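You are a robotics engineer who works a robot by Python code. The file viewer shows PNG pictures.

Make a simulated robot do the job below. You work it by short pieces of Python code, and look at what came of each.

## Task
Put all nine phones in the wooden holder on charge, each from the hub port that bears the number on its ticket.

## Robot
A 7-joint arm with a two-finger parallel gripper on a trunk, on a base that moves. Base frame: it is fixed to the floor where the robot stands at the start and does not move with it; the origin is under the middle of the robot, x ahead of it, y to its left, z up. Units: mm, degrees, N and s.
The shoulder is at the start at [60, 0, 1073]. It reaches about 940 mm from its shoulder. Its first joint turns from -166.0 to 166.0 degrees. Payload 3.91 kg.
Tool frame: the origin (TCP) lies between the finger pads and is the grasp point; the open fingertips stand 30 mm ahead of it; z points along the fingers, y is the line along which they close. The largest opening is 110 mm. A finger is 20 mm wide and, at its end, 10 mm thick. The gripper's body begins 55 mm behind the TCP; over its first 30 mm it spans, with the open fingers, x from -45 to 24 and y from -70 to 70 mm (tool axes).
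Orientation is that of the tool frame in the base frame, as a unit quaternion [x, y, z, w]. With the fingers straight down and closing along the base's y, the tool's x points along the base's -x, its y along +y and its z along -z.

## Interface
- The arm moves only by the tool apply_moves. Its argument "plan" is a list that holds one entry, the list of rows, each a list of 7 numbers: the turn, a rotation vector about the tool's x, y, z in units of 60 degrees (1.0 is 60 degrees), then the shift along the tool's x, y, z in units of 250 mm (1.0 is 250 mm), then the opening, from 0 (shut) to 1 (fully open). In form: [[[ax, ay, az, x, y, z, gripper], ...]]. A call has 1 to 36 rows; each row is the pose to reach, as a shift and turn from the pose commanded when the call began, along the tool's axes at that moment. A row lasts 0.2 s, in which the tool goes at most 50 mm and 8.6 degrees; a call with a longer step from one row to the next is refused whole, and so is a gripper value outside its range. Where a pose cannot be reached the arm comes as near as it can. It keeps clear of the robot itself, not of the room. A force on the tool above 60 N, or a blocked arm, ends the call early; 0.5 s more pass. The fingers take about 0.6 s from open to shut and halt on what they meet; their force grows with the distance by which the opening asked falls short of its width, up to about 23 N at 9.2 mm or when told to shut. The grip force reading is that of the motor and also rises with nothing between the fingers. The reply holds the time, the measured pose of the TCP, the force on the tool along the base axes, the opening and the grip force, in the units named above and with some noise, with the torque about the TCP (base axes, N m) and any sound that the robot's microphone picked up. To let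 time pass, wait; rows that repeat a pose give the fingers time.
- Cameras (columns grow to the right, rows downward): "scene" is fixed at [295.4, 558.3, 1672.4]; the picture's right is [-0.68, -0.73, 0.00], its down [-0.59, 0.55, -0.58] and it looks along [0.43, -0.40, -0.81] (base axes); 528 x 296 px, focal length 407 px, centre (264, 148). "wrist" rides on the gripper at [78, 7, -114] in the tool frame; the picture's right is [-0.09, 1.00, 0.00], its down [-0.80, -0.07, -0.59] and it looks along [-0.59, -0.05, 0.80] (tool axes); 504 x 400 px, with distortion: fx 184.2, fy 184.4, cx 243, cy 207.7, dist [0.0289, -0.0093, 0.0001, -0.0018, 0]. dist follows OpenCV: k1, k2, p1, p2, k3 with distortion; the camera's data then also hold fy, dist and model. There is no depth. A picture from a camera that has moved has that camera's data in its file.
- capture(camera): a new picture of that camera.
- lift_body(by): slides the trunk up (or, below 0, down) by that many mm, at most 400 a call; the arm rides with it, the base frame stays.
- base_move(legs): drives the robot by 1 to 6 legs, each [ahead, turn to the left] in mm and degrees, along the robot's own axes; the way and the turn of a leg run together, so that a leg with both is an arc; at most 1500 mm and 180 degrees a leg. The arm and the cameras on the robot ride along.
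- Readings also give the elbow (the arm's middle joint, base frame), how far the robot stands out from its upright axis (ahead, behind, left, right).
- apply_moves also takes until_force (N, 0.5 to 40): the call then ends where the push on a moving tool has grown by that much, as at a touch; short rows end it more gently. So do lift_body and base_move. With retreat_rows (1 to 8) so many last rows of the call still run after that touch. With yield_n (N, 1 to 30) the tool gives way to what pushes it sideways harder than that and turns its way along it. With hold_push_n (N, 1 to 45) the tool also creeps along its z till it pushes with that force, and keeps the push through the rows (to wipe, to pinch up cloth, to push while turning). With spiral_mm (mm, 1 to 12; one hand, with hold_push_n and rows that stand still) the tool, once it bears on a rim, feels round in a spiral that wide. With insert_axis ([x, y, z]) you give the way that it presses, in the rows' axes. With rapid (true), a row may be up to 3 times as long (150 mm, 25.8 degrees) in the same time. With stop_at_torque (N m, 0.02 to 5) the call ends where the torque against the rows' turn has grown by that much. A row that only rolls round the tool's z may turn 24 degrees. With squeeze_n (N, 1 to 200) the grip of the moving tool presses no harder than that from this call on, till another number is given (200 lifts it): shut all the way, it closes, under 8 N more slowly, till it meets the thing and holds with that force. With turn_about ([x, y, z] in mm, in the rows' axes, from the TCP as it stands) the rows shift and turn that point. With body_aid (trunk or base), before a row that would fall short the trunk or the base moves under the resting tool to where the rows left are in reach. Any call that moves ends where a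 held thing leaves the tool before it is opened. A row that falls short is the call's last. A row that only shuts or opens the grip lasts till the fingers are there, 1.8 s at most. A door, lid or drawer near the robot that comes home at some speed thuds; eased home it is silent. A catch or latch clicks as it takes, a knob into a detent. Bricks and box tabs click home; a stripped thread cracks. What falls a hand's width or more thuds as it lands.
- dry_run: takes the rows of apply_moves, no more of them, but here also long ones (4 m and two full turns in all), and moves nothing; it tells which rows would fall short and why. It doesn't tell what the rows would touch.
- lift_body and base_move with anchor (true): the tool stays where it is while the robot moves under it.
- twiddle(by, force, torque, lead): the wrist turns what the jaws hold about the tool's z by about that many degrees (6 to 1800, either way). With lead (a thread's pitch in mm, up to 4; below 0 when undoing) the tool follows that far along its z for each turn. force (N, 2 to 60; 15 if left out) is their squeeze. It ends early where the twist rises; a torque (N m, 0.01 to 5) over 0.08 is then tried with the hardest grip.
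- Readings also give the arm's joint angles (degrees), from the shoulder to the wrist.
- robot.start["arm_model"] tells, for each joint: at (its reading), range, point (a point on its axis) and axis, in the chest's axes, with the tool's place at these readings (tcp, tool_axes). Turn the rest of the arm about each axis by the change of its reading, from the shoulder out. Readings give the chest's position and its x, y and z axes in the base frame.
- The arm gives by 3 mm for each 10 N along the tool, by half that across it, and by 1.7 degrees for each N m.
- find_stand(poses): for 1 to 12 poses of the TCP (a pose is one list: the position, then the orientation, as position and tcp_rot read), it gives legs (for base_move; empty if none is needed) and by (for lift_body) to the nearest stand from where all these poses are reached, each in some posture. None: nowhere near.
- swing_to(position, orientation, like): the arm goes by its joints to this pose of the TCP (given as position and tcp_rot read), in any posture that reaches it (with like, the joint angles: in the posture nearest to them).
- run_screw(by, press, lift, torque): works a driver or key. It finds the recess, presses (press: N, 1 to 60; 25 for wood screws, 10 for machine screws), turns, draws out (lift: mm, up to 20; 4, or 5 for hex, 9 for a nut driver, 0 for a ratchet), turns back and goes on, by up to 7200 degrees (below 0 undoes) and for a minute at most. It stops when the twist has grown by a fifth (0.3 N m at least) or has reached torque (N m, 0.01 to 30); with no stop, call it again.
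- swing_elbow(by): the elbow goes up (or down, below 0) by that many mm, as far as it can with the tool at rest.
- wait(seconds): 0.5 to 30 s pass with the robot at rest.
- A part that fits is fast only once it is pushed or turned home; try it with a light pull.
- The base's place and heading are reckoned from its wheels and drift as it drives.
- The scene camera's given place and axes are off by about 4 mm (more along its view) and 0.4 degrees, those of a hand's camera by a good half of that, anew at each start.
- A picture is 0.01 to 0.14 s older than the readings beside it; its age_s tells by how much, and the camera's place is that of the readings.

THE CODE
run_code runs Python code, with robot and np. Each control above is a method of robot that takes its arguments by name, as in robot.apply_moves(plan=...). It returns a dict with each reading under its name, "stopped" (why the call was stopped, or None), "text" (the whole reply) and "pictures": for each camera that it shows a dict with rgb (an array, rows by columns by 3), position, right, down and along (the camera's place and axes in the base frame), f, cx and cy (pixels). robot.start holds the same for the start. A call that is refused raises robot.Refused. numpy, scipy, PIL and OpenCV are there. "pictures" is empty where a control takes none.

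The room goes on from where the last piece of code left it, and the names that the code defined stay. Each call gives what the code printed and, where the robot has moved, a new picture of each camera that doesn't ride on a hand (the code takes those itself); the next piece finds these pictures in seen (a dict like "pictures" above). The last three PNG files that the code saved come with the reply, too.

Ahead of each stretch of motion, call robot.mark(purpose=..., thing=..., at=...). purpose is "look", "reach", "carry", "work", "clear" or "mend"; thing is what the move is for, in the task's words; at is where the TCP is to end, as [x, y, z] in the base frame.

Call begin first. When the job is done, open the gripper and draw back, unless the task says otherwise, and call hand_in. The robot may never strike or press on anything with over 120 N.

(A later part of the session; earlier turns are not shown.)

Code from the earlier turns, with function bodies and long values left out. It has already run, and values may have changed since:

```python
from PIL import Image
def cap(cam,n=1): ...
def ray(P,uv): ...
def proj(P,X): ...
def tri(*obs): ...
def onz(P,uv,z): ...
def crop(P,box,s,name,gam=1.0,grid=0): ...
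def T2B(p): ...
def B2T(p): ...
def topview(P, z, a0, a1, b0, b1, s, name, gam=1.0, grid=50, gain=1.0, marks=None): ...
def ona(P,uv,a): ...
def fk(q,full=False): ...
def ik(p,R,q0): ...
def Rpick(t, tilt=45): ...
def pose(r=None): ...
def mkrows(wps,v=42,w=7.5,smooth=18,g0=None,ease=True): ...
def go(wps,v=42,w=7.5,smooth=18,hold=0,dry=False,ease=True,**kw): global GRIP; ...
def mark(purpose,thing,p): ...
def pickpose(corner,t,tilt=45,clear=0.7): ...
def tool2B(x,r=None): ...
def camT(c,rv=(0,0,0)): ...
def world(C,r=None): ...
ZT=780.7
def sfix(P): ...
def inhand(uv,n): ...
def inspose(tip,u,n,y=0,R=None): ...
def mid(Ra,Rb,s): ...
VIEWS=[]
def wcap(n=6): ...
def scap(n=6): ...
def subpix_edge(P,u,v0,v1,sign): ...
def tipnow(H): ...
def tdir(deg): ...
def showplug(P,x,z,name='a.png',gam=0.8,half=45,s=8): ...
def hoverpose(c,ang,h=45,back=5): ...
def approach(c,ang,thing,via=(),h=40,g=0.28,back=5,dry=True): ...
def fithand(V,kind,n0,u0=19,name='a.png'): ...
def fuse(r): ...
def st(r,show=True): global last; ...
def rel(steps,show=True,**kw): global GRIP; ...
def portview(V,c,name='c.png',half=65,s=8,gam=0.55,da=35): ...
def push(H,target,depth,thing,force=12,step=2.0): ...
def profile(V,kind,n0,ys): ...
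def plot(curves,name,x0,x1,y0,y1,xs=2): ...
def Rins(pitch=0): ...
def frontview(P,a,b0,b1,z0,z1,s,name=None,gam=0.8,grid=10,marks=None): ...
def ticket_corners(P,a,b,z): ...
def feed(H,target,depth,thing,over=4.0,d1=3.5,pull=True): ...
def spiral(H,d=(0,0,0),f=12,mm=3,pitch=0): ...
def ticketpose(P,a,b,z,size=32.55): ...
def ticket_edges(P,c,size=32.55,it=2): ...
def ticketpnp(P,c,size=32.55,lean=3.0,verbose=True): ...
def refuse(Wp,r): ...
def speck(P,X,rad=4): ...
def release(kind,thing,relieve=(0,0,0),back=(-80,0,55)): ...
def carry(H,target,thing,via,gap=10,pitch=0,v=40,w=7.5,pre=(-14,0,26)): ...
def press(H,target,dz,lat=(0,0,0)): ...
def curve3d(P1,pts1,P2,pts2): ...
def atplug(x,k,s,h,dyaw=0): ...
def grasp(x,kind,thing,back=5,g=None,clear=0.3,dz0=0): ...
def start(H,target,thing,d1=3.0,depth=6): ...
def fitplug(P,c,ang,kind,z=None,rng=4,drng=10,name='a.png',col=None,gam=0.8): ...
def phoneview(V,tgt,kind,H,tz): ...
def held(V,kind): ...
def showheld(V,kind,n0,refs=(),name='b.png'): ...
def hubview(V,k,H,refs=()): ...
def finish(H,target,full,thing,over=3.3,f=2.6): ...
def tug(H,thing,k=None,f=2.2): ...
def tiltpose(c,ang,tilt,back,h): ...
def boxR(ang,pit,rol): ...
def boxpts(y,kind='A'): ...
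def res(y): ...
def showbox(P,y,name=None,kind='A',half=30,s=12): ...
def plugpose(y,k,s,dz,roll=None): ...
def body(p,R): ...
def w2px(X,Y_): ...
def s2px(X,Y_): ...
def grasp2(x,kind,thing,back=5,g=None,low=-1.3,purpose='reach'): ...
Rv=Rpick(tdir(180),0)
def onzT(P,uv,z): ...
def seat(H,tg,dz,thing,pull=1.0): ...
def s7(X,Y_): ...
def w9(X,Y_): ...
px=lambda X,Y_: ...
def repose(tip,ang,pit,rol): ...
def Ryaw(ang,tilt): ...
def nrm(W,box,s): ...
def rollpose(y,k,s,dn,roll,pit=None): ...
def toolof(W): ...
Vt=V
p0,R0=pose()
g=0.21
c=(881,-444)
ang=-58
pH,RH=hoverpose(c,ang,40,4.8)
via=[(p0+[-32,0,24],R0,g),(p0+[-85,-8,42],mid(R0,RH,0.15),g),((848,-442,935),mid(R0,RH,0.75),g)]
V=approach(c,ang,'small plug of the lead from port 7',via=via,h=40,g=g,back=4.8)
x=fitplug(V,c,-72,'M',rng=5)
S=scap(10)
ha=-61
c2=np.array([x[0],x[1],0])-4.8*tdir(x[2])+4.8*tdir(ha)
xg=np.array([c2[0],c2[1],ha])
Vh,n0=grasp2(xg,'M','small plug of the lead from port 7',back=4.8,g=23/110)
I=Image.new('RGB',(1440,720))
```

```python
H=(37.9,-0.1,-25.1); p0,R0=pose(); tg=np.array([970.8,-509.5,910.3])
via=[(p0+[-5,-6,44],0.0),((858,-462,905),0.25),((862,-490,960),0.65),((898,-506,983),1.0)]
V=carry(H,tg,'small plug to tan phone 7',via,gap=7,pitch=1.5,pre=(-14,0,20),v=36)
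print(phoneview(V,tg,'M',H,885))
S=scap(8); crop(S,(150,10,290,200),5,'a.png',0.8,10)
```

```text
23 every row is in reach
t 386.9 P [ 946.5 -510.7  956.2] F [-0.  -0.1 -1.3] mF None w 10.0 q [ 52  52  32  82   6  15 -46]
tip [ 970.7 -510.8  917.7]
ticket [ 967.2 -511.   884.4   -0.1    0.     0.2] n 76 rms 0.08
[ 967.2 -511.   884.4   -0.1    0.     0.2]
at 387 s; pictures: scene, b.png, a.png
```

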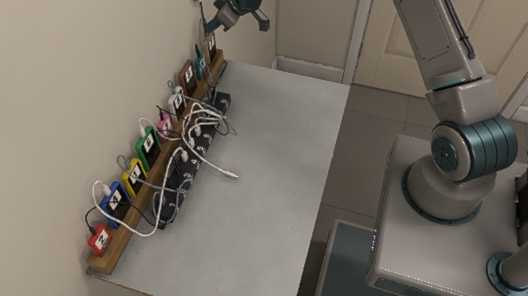

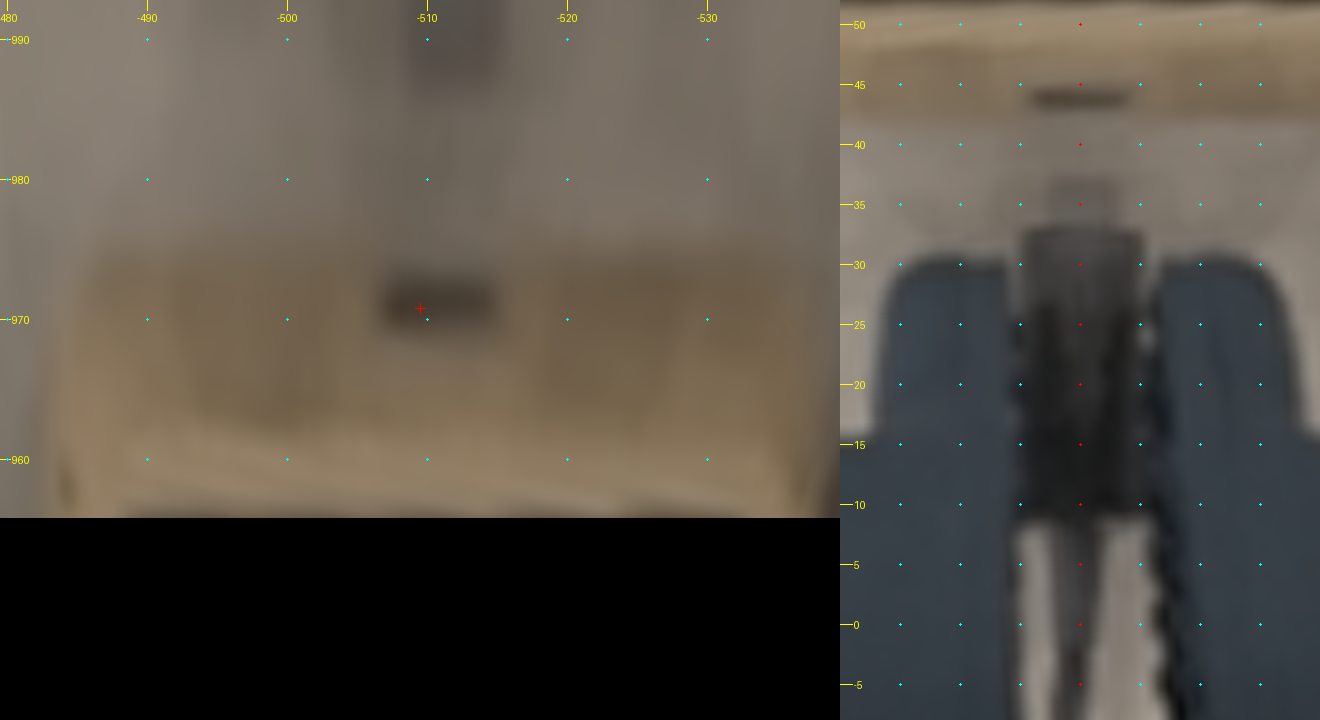

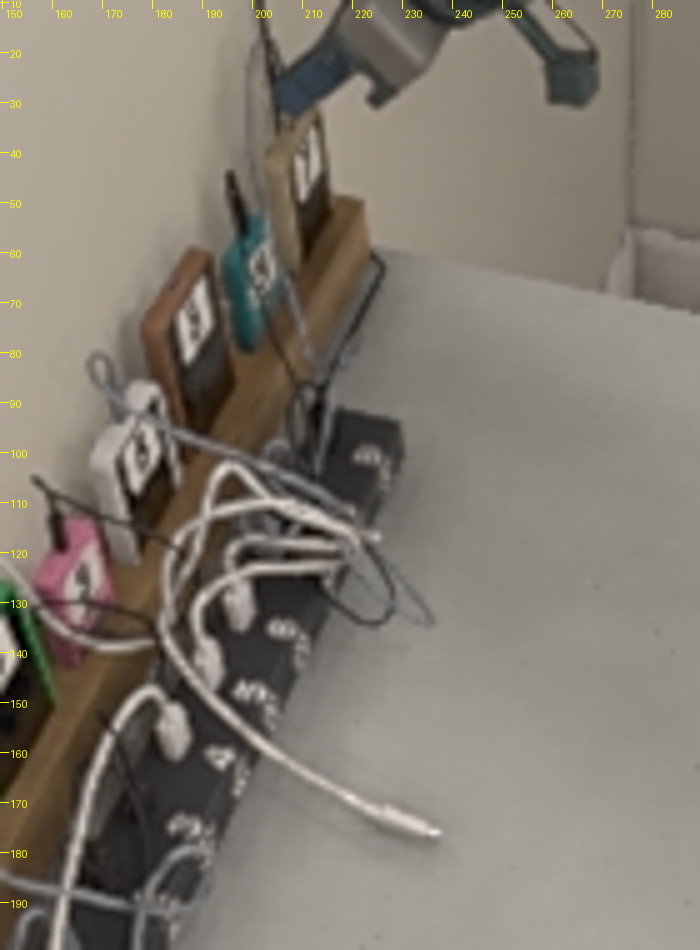

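```python
tg=np.array([970.4,-510.8,910.3])
dep=start(H,tg,'small plug into tan phone 7')
V=wcap(6); 
I=Image.new('RGB',(1600,700)); I.paste(crop(V,(205,135,285,205),10,None,0.7,5),(0,0)); I.paste(crop(VIEWS[44],(205,135,285,205),10,None,0.7,5),(800,0)); I.save('a.png')
```

```text
t 388.2 P [ 946.9 -509.8  949. ] F [-0.4  0.8  5.4] mF [-0.3  1.   5. ] w 10.0 q [ 53  53  33  82   6  13 -46]
start: tip [ 971.3 -510.   910.7] depth -0.4
at 388 s; pictures: scene, a.png
```

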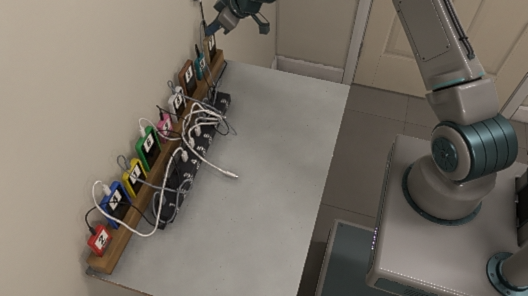

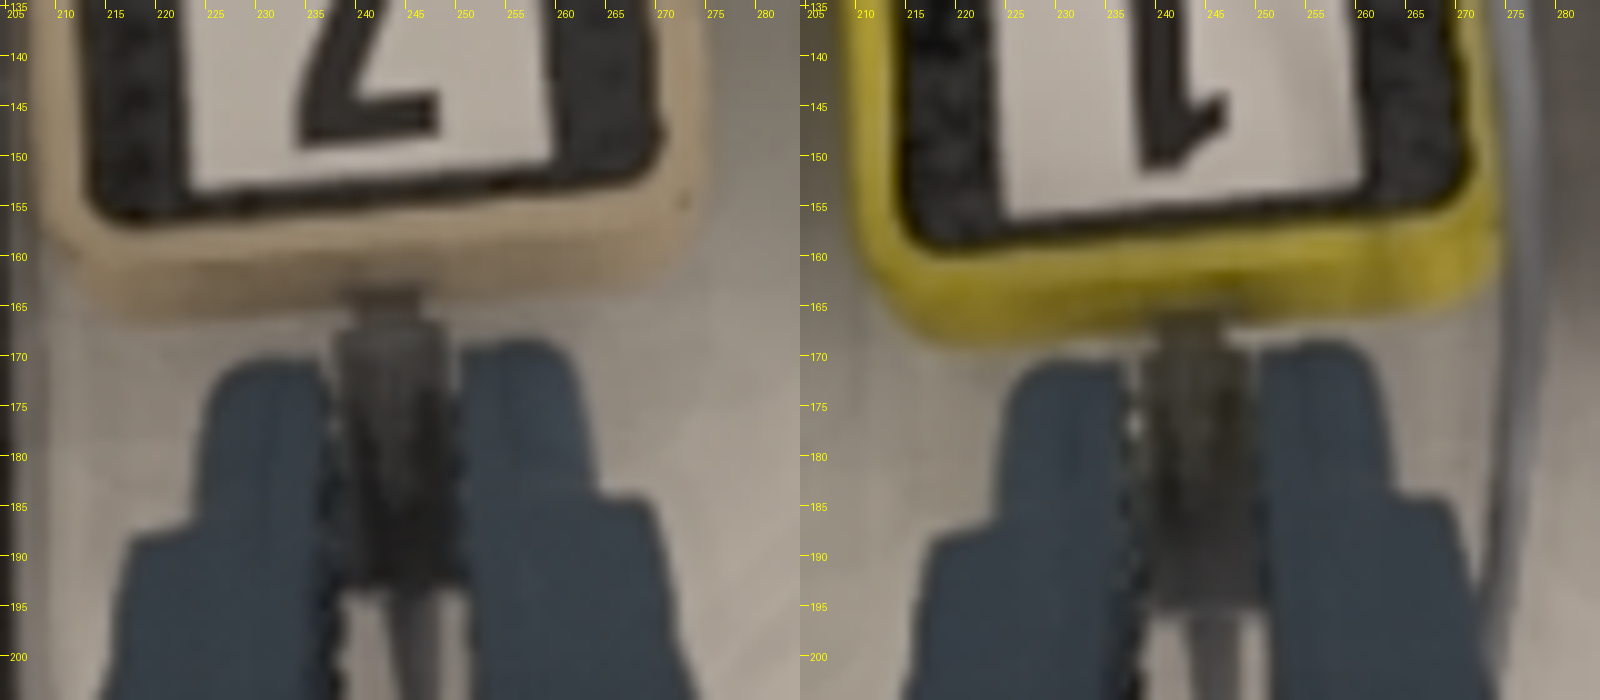

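```python
r=press(H,tg,3.0,lat=[-0.3,0.1,0]); dep=tg[2]-tipnow(H)[2]; F=B2T(r['mean force'])
if dep>1.2 and F[2]<9:
    F=seat(H,tg,4.9,'small plug in tan phone 7',pull=3.5)
else:
    V=wcap(6); crop(V,(205,135,285,205),10,'a.png',0.7,5)
print(F)
```

```text
t 389.1 P [ 947.3 -509.9  946.9] F [0.1 1.2 7.3] mF [-0.3  0.4  7.3] w 10.0 q [ 53  53  33  83   6  13 -46]
pressed: tip [ 971.8 -510.2  908.7] depth 1.6
t 390.0 P [ 945.6 -510.3  943. ] F [ 0.7 -0.2 10. ] mF [ 0.7  0.4 10.3] w 10.0 q [ 53  54  33  83   6  12 -47]
    ['heard: snap']
pressed: tip [ 970.2 -510.7  904.7] depth 5.6
t 390.9 P [ 945.8 -509.2  944.5] F [-0.8  0.1  0.6] mF [ 0.2 -0.5  0.2] w 10.0 q [ 52  53  32  83   6  14 -46]
rose 1.2
[ 0.2 -0.5  0.2]
at 391 s; pictures: scene, a.png
```

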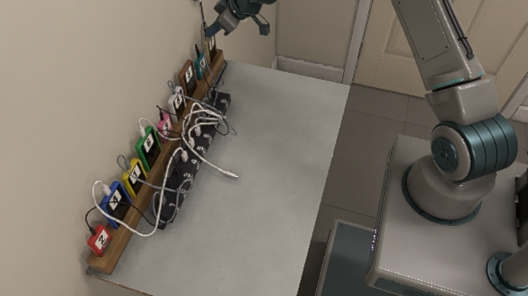

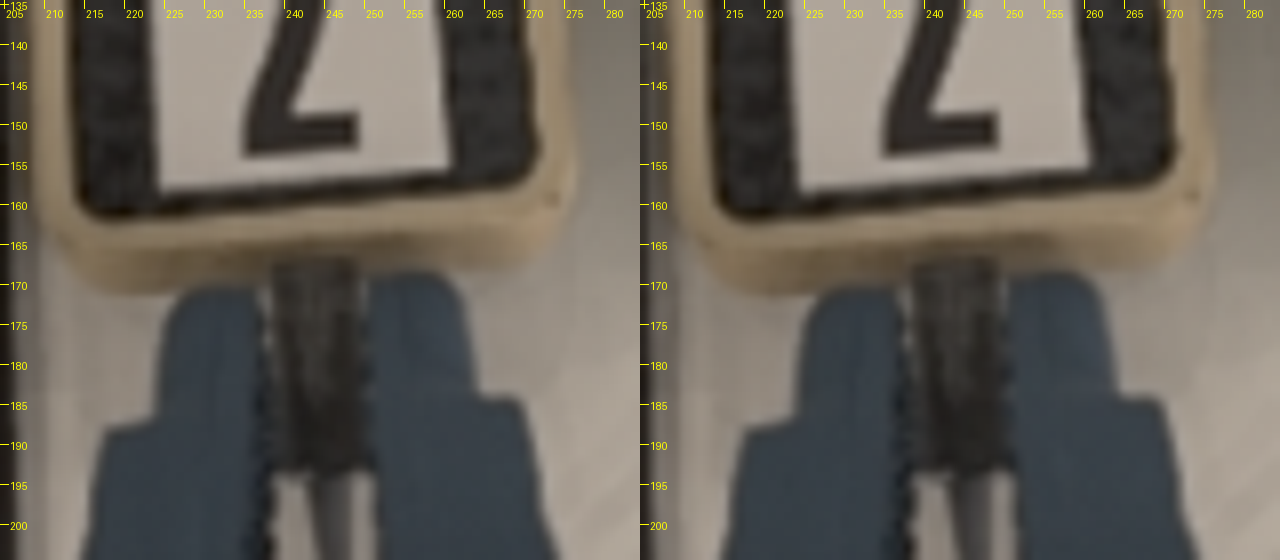

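```python
d=np.array([0.1,0,0.8]); r=rel([(d,0),(d,0),(d,0)]); print(tipnow(H))
V=wcap(8); S=scap(30)
I=Image.new('RGB',(1400,800)); I.paste(crop(V,(205,135,285,205),6,None,0.7,5),(0,0)); I.paste(crop(S,(165,80,255,190),7,None,0.8,10),(500,0)); I.paste(crop(S,(216,166,242,184),18,None,1.0,2),(0,440)); I.save('a.png')
Image.fromarray(np.clip(V['rgb'],0,255).astype('uint8')).resize((1260,1000),Image.LANCZOS).save('c.png')
```

```text
t 391.8 P [ 946.2 -509.4  944.7] F [-0.2  0.2 -2.1] mF [ 0.1 -0.1 -1.7] w 10.0 q [ 52  53  32  82   6  14 -46]
[ 970.2 -509.6  906.1]
at 392 s; pictures: scene, a.png, c.png
```

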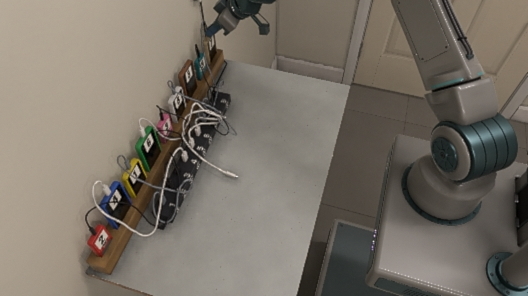

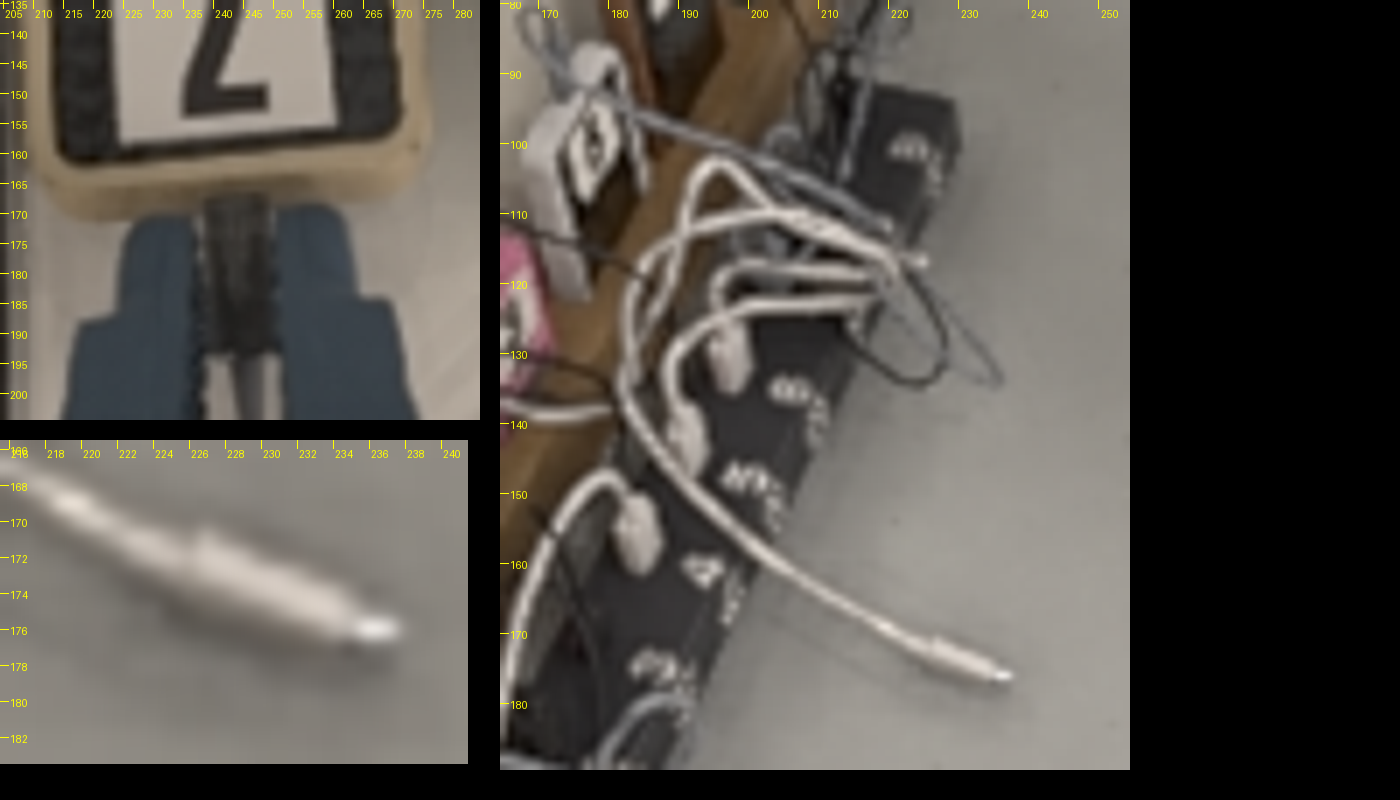

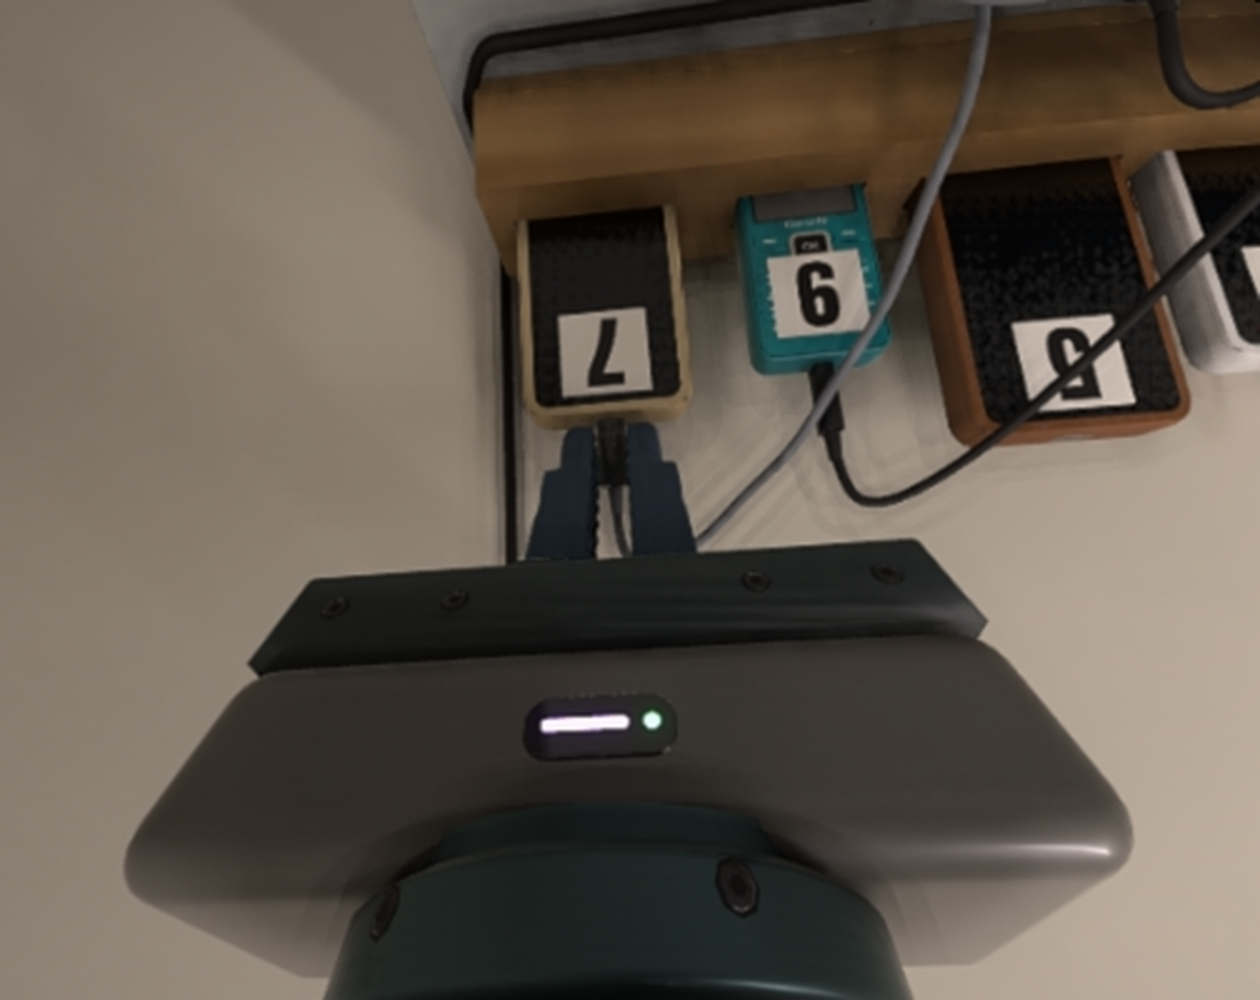

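```python
release('M','small plug in tan phone 7',relieve=(0,0,-0.7),back=(-90,0,45))
p0,R0=pose(); g=0.22; p=np.array([770,-235,950.])
wp=[(p0+[-32,0,24],R0,g),(p0+[-95,8,48],mid(R0,Rv,0.3),g),((790,-400,985),mid(R0,Rv,0.8),g),(p,Rv,g)]
r=go(wp,dry=True,v=40)
if 'every row' in r['text']:
    mark('reach','small plug of the lead from port 5',p); go(wp,v=40)
V=wcap(16); Vw2=V; S=scap(30); S2=S
Image.fromarray(np.clip(V['rgb'],0,255).astype('uint8')).resize((1260,1000),Image.LANCZOS).save('c.png')
uv=proj(V,T2B(np.array([[780,-158,786.]])))[0].astype(int); print(uv,B2T(V['position']))
crop(V,(uv[0]-25,uv[1]-25,uv[0]+25,uv[1]+25),18,'a.png',1.1,5)
crop(S,(165,70,255,190),8,'b.png',0.8,5)
```

```text
12 every row is in reach
t 395.3 P [ 769.9 -236.4  950.9] F [-0.6  0.1 -0.7] mF None w 24.0 q [ 15  28  12 111  -8  42   0]
[297 138] [ 693.4 -231.  1067.1]
at 395 s; pictures: scene, c.png, a.png, b.png
```

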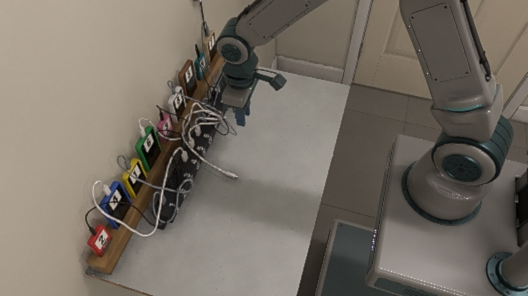

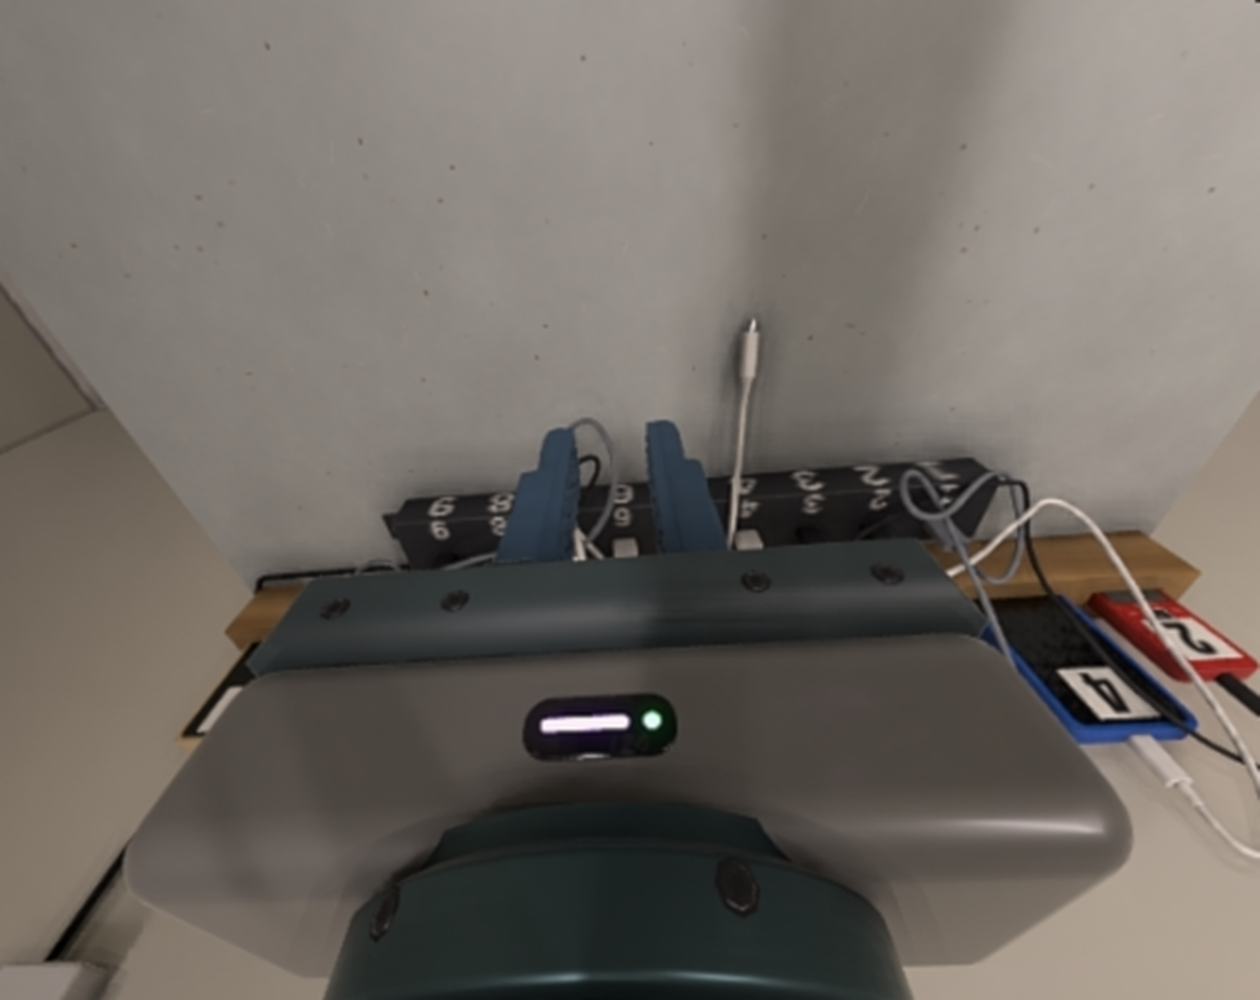

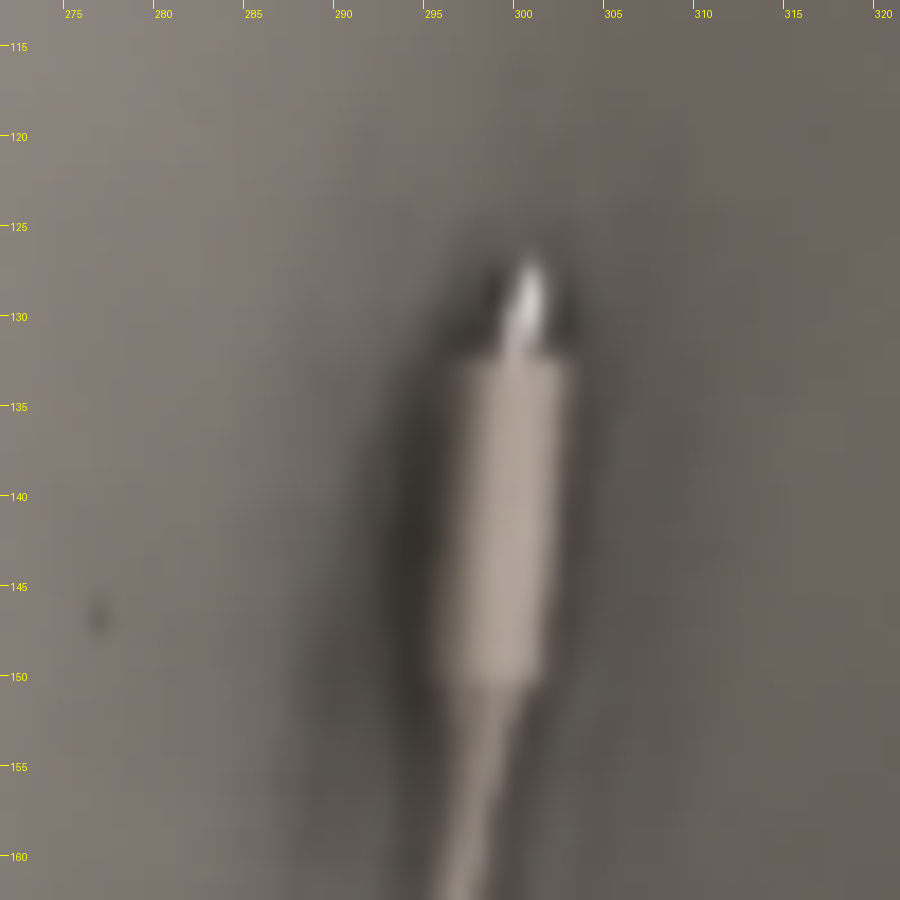

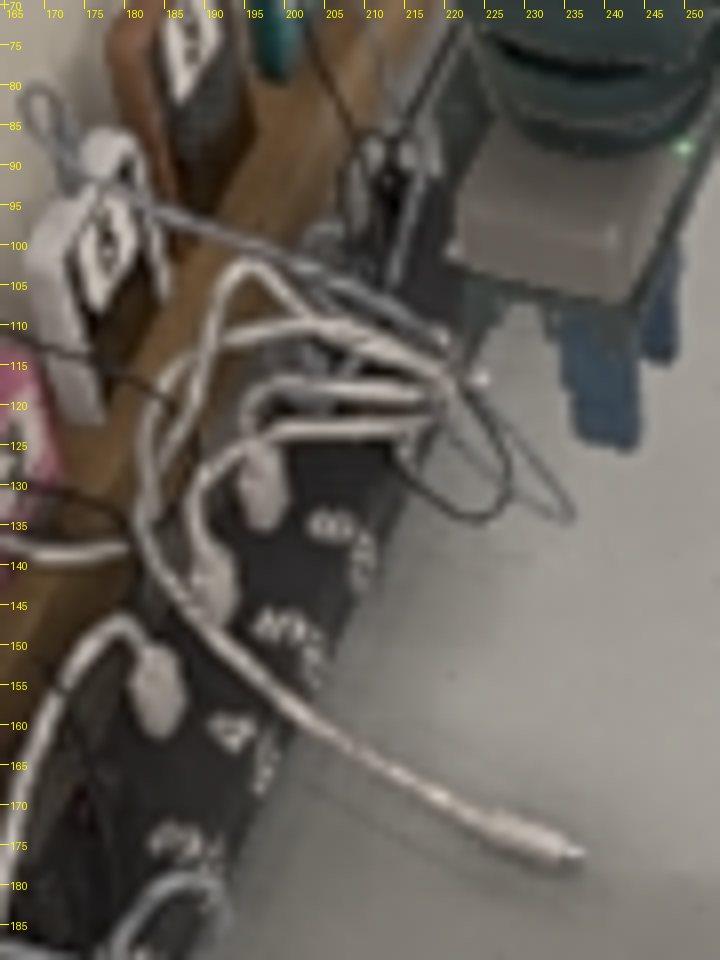

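```python
crop(Vw2,(205,155,310,230),11,'a.png',0.8,5)
for k,(a,b) in {'tip':((237.2,176.2),(301.0,127.0)),'front':((234.3,175.3),(300.2,132.4)),'rear':((225.5,172.3),(298.6,150.5))}.items():
    X,e=tri((S2,a),(Vw2,b)); print(k,B2T(X),e, onzT(Vw2,b,787))
print('lead'); curve3d(S2,[(218,169),(210,164),(202,159),(194,152.5),(188,146)],Vw2,[(298.6,150.5),(297,160),(296.3,175),(295,195),(293,218)])
print('grey'); curve3d(S2,[(226,120),(231,126),(235,132),(235.5,134.5),(231,132),(225,127)],Vw2,[(228,170),(233,167.5),(240,171),(244,180),(246,195),(243,208),(236,216)])
print('black'); curve3d(S2,[(227.5,127),(227,132),(223.5,134.5),(218,132)],Vw2,[(231,185),(235,183),(239,185),(238.5,191),(235,197)])
```

```text
tip [ 763.6 -155.7  792.8] [array([0.2, 0.1]), array([-0. ,  0.4])] [ 764.5 -154.2  787. ]
front [ 771.1 -156.1  792.7] [array([0.3, 0.1]), array([-0. ,  0.7])] [ 771.8 -154.5  787. ]
rear [ 795.4 -156.6  795.3] [array([0.1, 0.1]), array([-0. ,  0.2])] [ 798.2 -154.3  787. ]
lead
(218, 169) [ 816.4 -158.3  799.1] 0.0
(210, 164) [ 837.9 -160.3  810.1] 0.3
(202, 159) [ 858.9 -162.4  820.2] 0.3
(194, 152.5) [ 880.3 -166.2  835. ] 0.0
(188, 146) [ 892.1 -170.1  844.2] 8.9
grey
(226, 120) [ 817.  -241.4  898. ] 0.1
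(231, 126) [ 803.6 -237.7  883.8] 0.1
(235, 132) [ 796.1 -241.6  857.5] 0.1
(235.5, 134.5) [ 802.9 -258.8  823.3] 0.0
(231, 132) [ 806.  -239.2  856.8] 0.2
(225, 127) [ 820.8 -238.8  872.1] 0.2
black
(227.5, 127) [ 818.5 -248.4  861.7] 0.0
(227, 132) [ 826.2 -258.2  826. ] 0.0
(223.5, 134.5) [ 833.  -249.3  823.8] 0.0
(218, 132) [ 851.6 -256.4  818.8] 0.0
at 395 s; pictures: a.png
```

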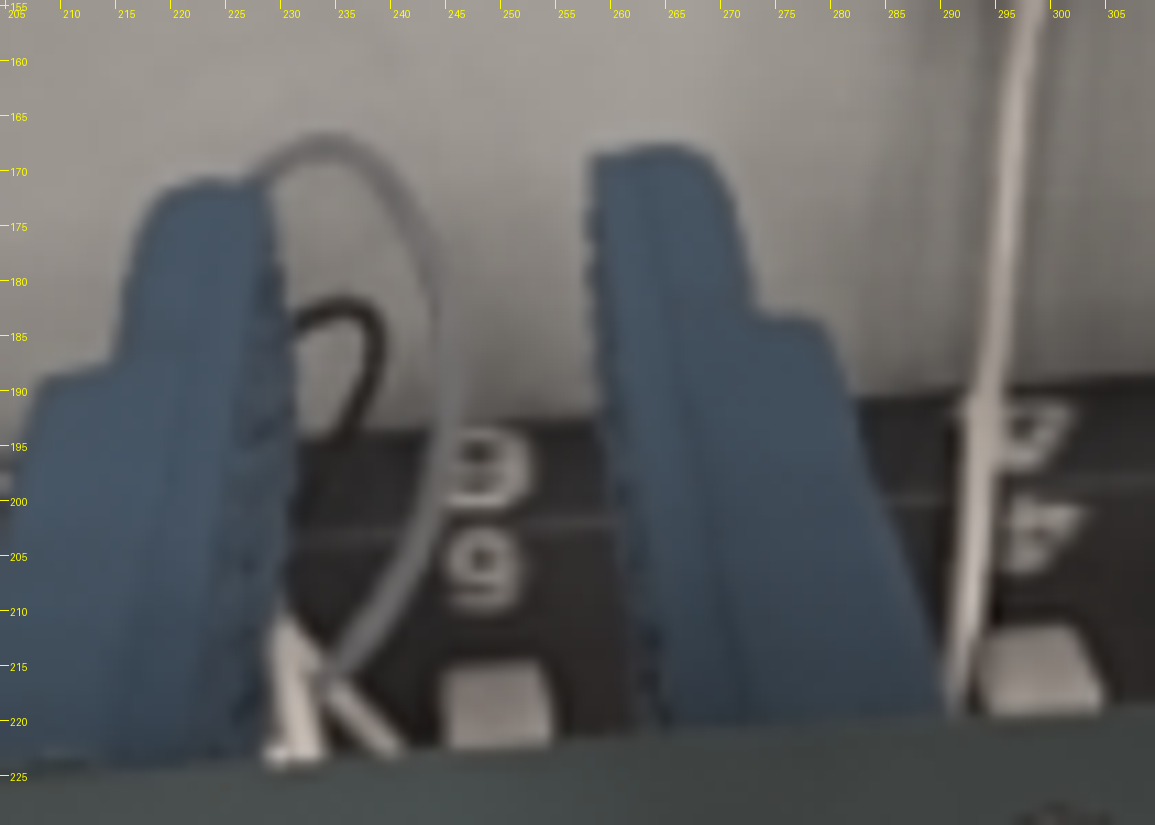

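```python
def pk(c,ang,h=0,tilt=37,back=4.5):
    t=tdir(ang); p,R=pickpose(np.array([c[0],c[1],0])-t*back,t,tilt=tilt,clear=0); return p+[0,0,h],R
p,R=pk((783.8,-155),180,1.8); g=19/110
wp=[((785,-172,905),mid(Rv,R,0.6),g),(p+[0,0,28],R,g),(p,R,g)]
r=go(wp,dry=True,v=34)
mark('reach','small plug of the lead from port 5',p); go(wp,v=34)
V=wcap(8); crop(V,(215,150,275,220),12,'a.png',0.9,5)
```

```text
8 every row is in reach
t 397.4 P [ 797.9 -154.   811.5] F [ 0.2  0.5 -0.3] mF None w 19.5 q [ 3 63 10 76 -7 79  7]
at 397 s; pictures: scene, a.png
```

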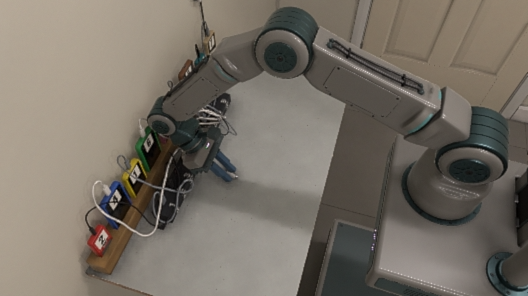

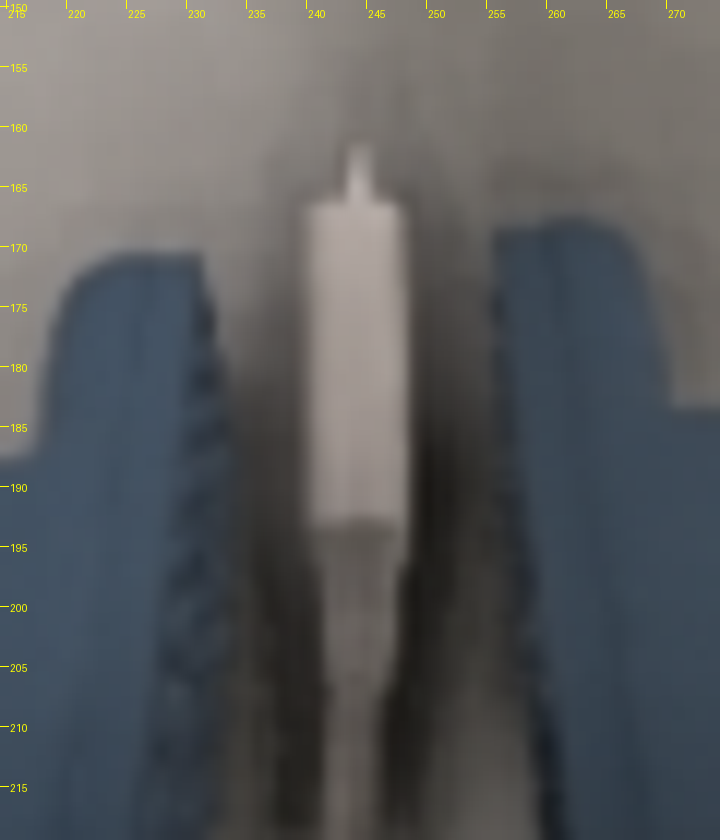

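```python
mark('reach','small plug of the lead from port 5',pose()[0])
r=rel([((0,0,0),0),((0,0,0),0)])
p1,R1=pk((762,-115),163,6); p2,R2=pk((752,-68),146,2.5)
wp=[(p1,R1,0),(p2,R2,0)]
r=go(wp,dry=True,v=14)
if 'every row' in r['text']:
    mark('mend','draw out the white lead so that its plug rolls flat',p2); r=go(wp,v=14,hold=2,until_force=2.5); print(r['stopped'])
V=wcap(8); crop(V,(215,150,275,220),8,'a.png',0.9,5)
S=scap(8); crop(S,(140,70,275,230),6,'b.png',0.8,10)
```

```text
t 398.1 P [ 798.  -153.9  811. ] F [-1.1  0.   0.1] mF [ 0.1  0.2 -0. ] w 5.8 q [ 3 64 10 75 -7 79  7]
8 every row is in reach
t 402.1 P [764.5 -75.9 814.3] F [ 0.7 -0.2  1. ] mF [0.4 0.1 0.4] w 5.8 q [ 4 58 13 90 12 64 30]
None
at 402 s; pictures: scene, a.png, b.png
```

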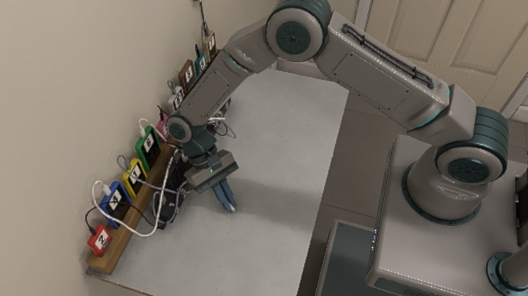

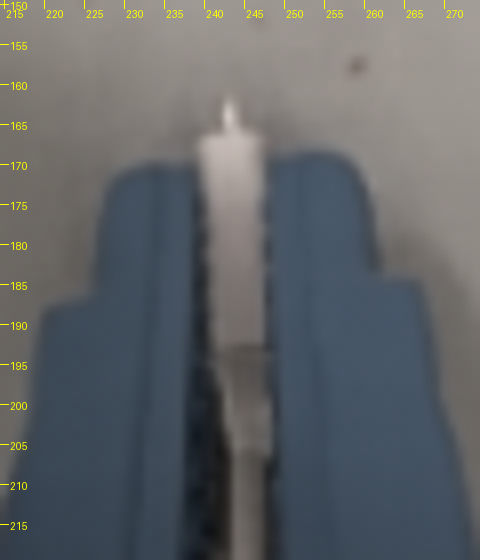

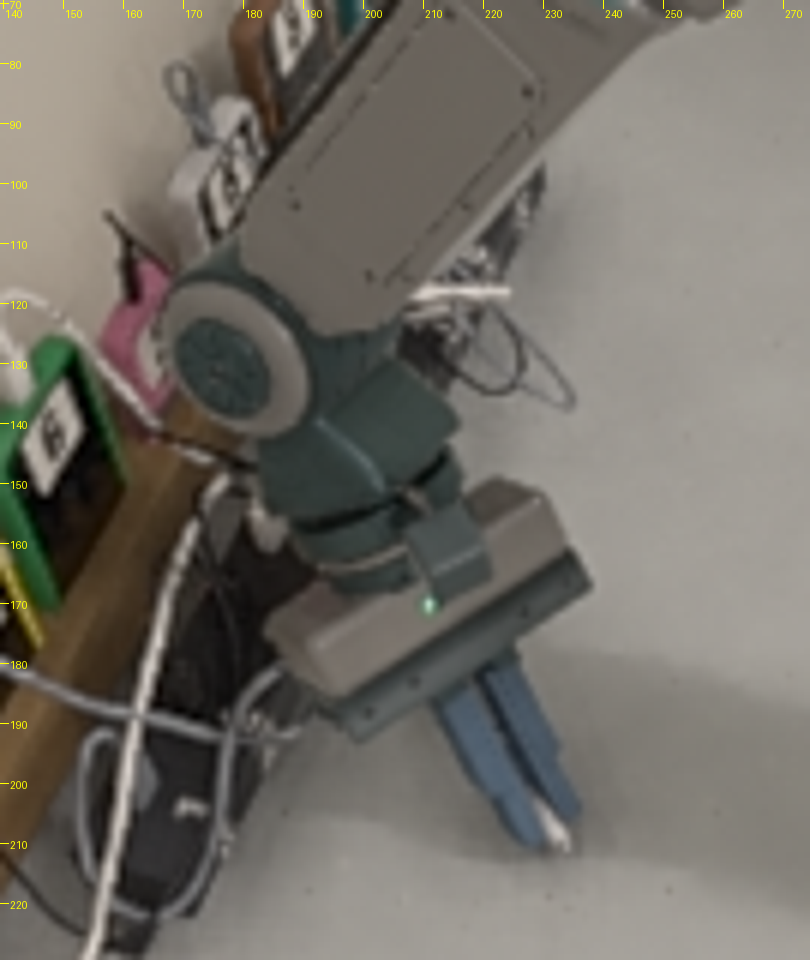

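```python
r=rel([((0,0,-0.5),19/110),((0,0,-0.5),19/110)])
V=wcap(10); Ve=V; crop(V,(215,150,275,225),12,'a.png',0.9,5)
S=scap(12); crop(S,(200,175,250,225),14,'b.png',0.8,5)
```

```text
t 403.1 P [764.8 -76.1 813.2] F [ 1.2 -0.5 -0.2] mF None w 19.0 q [ 4 58 13 90 12 64 30]
at 403 s; pictures: scene, a.png, b.png
```

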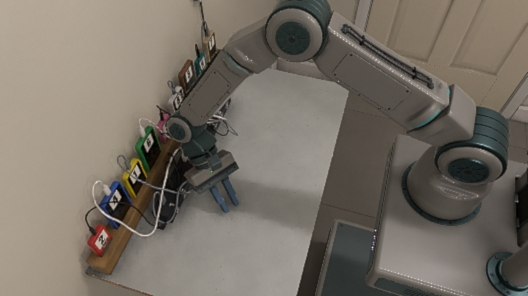

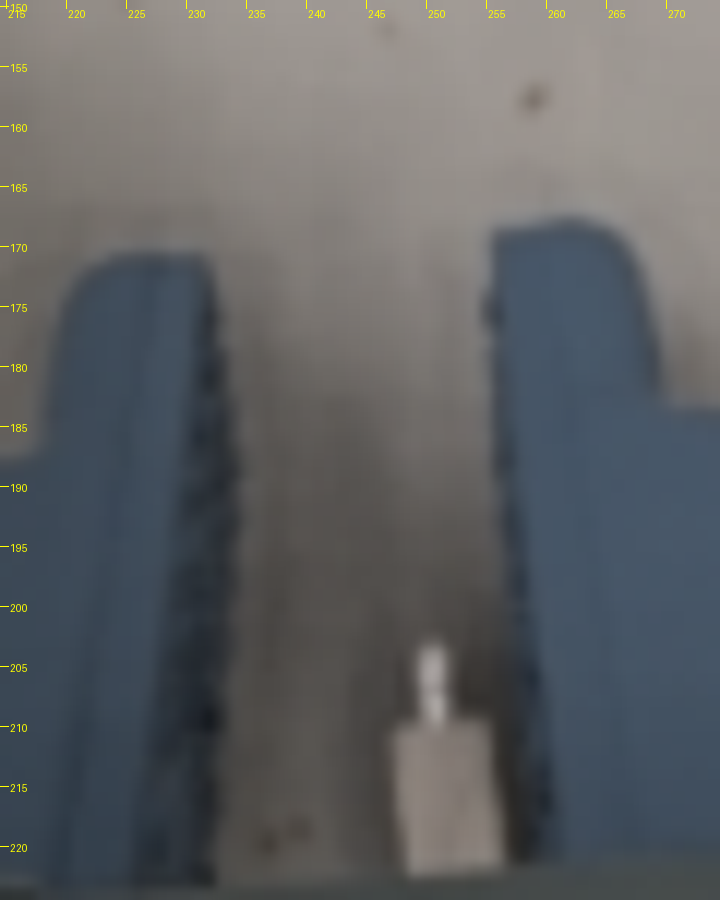

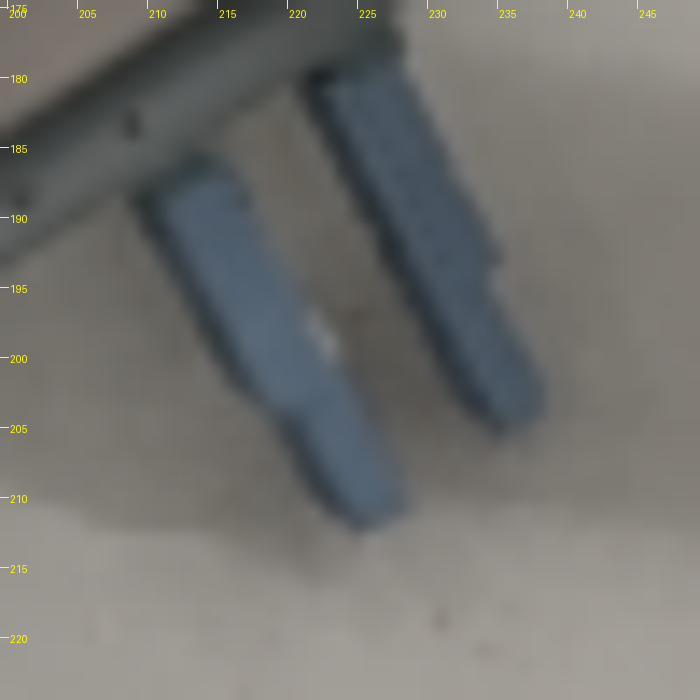

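```python
Ve2=wcap(8)
print(onzT(Ve2,(250.5,203.3),786),onzT(Ve2,(251.3,209.7),787),onzT(Ve2,(252.5,221.5),790))
crop(Ve2,(215,180,285,235),12,'a.png',0.9,5)
def sideR(ang,pit,roll,inang=90):
    return boxR(ang,pit,roll)@Rpick([1,0,0],90-inang)
c=np.array([803,-100,790.]); ang=152
R=sideR(ang,0,0); p=c-R[:,2]*22
wp=[(p+[0,0,25],R,0.17),(p,R,0.17)]
for s,z in[(0.3,820),(0.65,850),(1,866)]:
    R=sideR(ang,-10*s,-92*s); wp.append((np.array([803,-100,z])-R[:,2]*16,R,0))
r=go(wp,dry=True); print(wp[-1][0], wp[-1][0]-205*R[:,2], wp[-1][0]+R@[78,7,-114])
print(last['text'])
```

```text
[769.7 -74.9 786. ] [774.7 -77.9 787. ] [783.5 -83.4 790. ]
20 every row is in reach
[ 795.4 -114.1  865.5] [ 698.1 -294.4  858.4] [ 674.4 -179.1  882. ]
time_s: 403.1
position: [708.0, 299.8, 812.6]
tcp_rot: [0.046, 0.948, 0.012, -0.316]
contact_force: [1.3, 0.1, -0.2]
wrist_torque: [0.0, 0.0, 0.04]
grip_width: 19.0
gripper_force: 0.1
joint angles: [4.3, 57.6, 12.8, 90.0, 12.5, 63.5, 30.2]
elbow: [666.1, 131.8, 1246.6]
joints allow a turn about the tool's z of: [170.0, -260.0]
trunk travel left (down, up): [-518.0, 92.0]
robot x, y, heading: [299.8, -39.9, 27.4]
stands out: [679.0, 250.0, 258.0, 258.0]
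chest position: [301.0, -39.0, 1073.0]
chest axes: [[0.8851, 0.4653, -0.0001], [-0.4653, 0.8851, -0.0001], [0.0001, 0.0001, 1.0]]
at 403 s; pictures: scene, a.png
```

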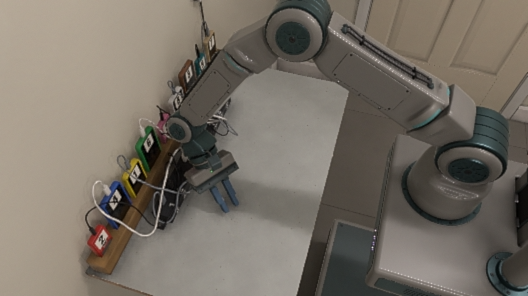

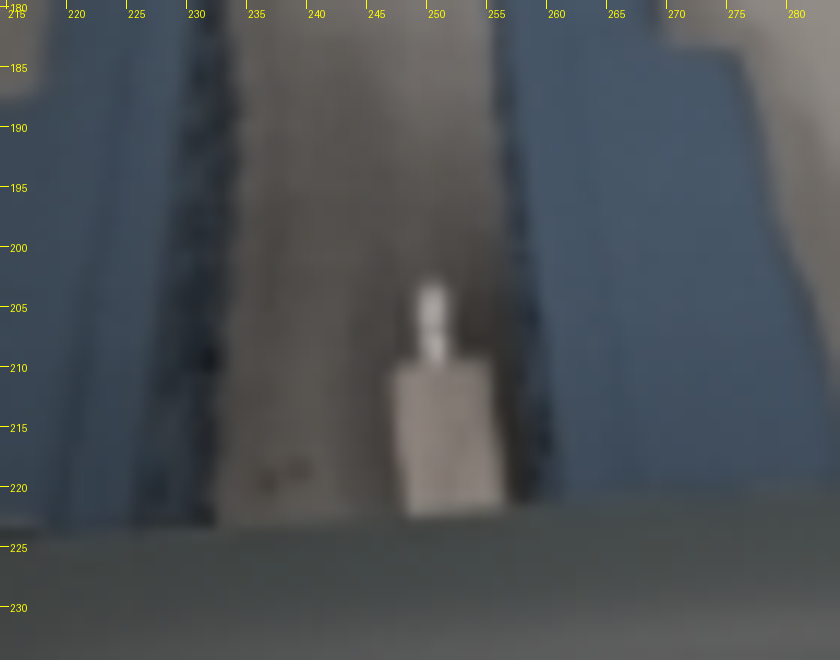

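```python
p0,R0=pose(); ang=150; R=sideR(ang,0,0); c=np.array([796,-91,0])-12*tdir(ang); p=np.array([c[0],c[1],ZT+30+27]); g=0.2
mark('reach','lead just behind the white plug',p-[0,0,25]); go([(p0+[2,-1,22],mid(R0,R,0.2),g),(p,R,g)],v=25)
V=wcap(12); Vf=V; crop(V,(205,120,285,225),9,'a.png',0.9,5)
S=scap(16); crop(S,(160,90,260,220),7,'b.png',0.8,10)
```

```text
t 405.0 P [806.  -97.1 838.1] F [-0.5 -0.7  0.5] mF None w 21.9 q [-10  44   0 104   0  32  40]
at 405 s; pictures: scene, a.png, b.png
```

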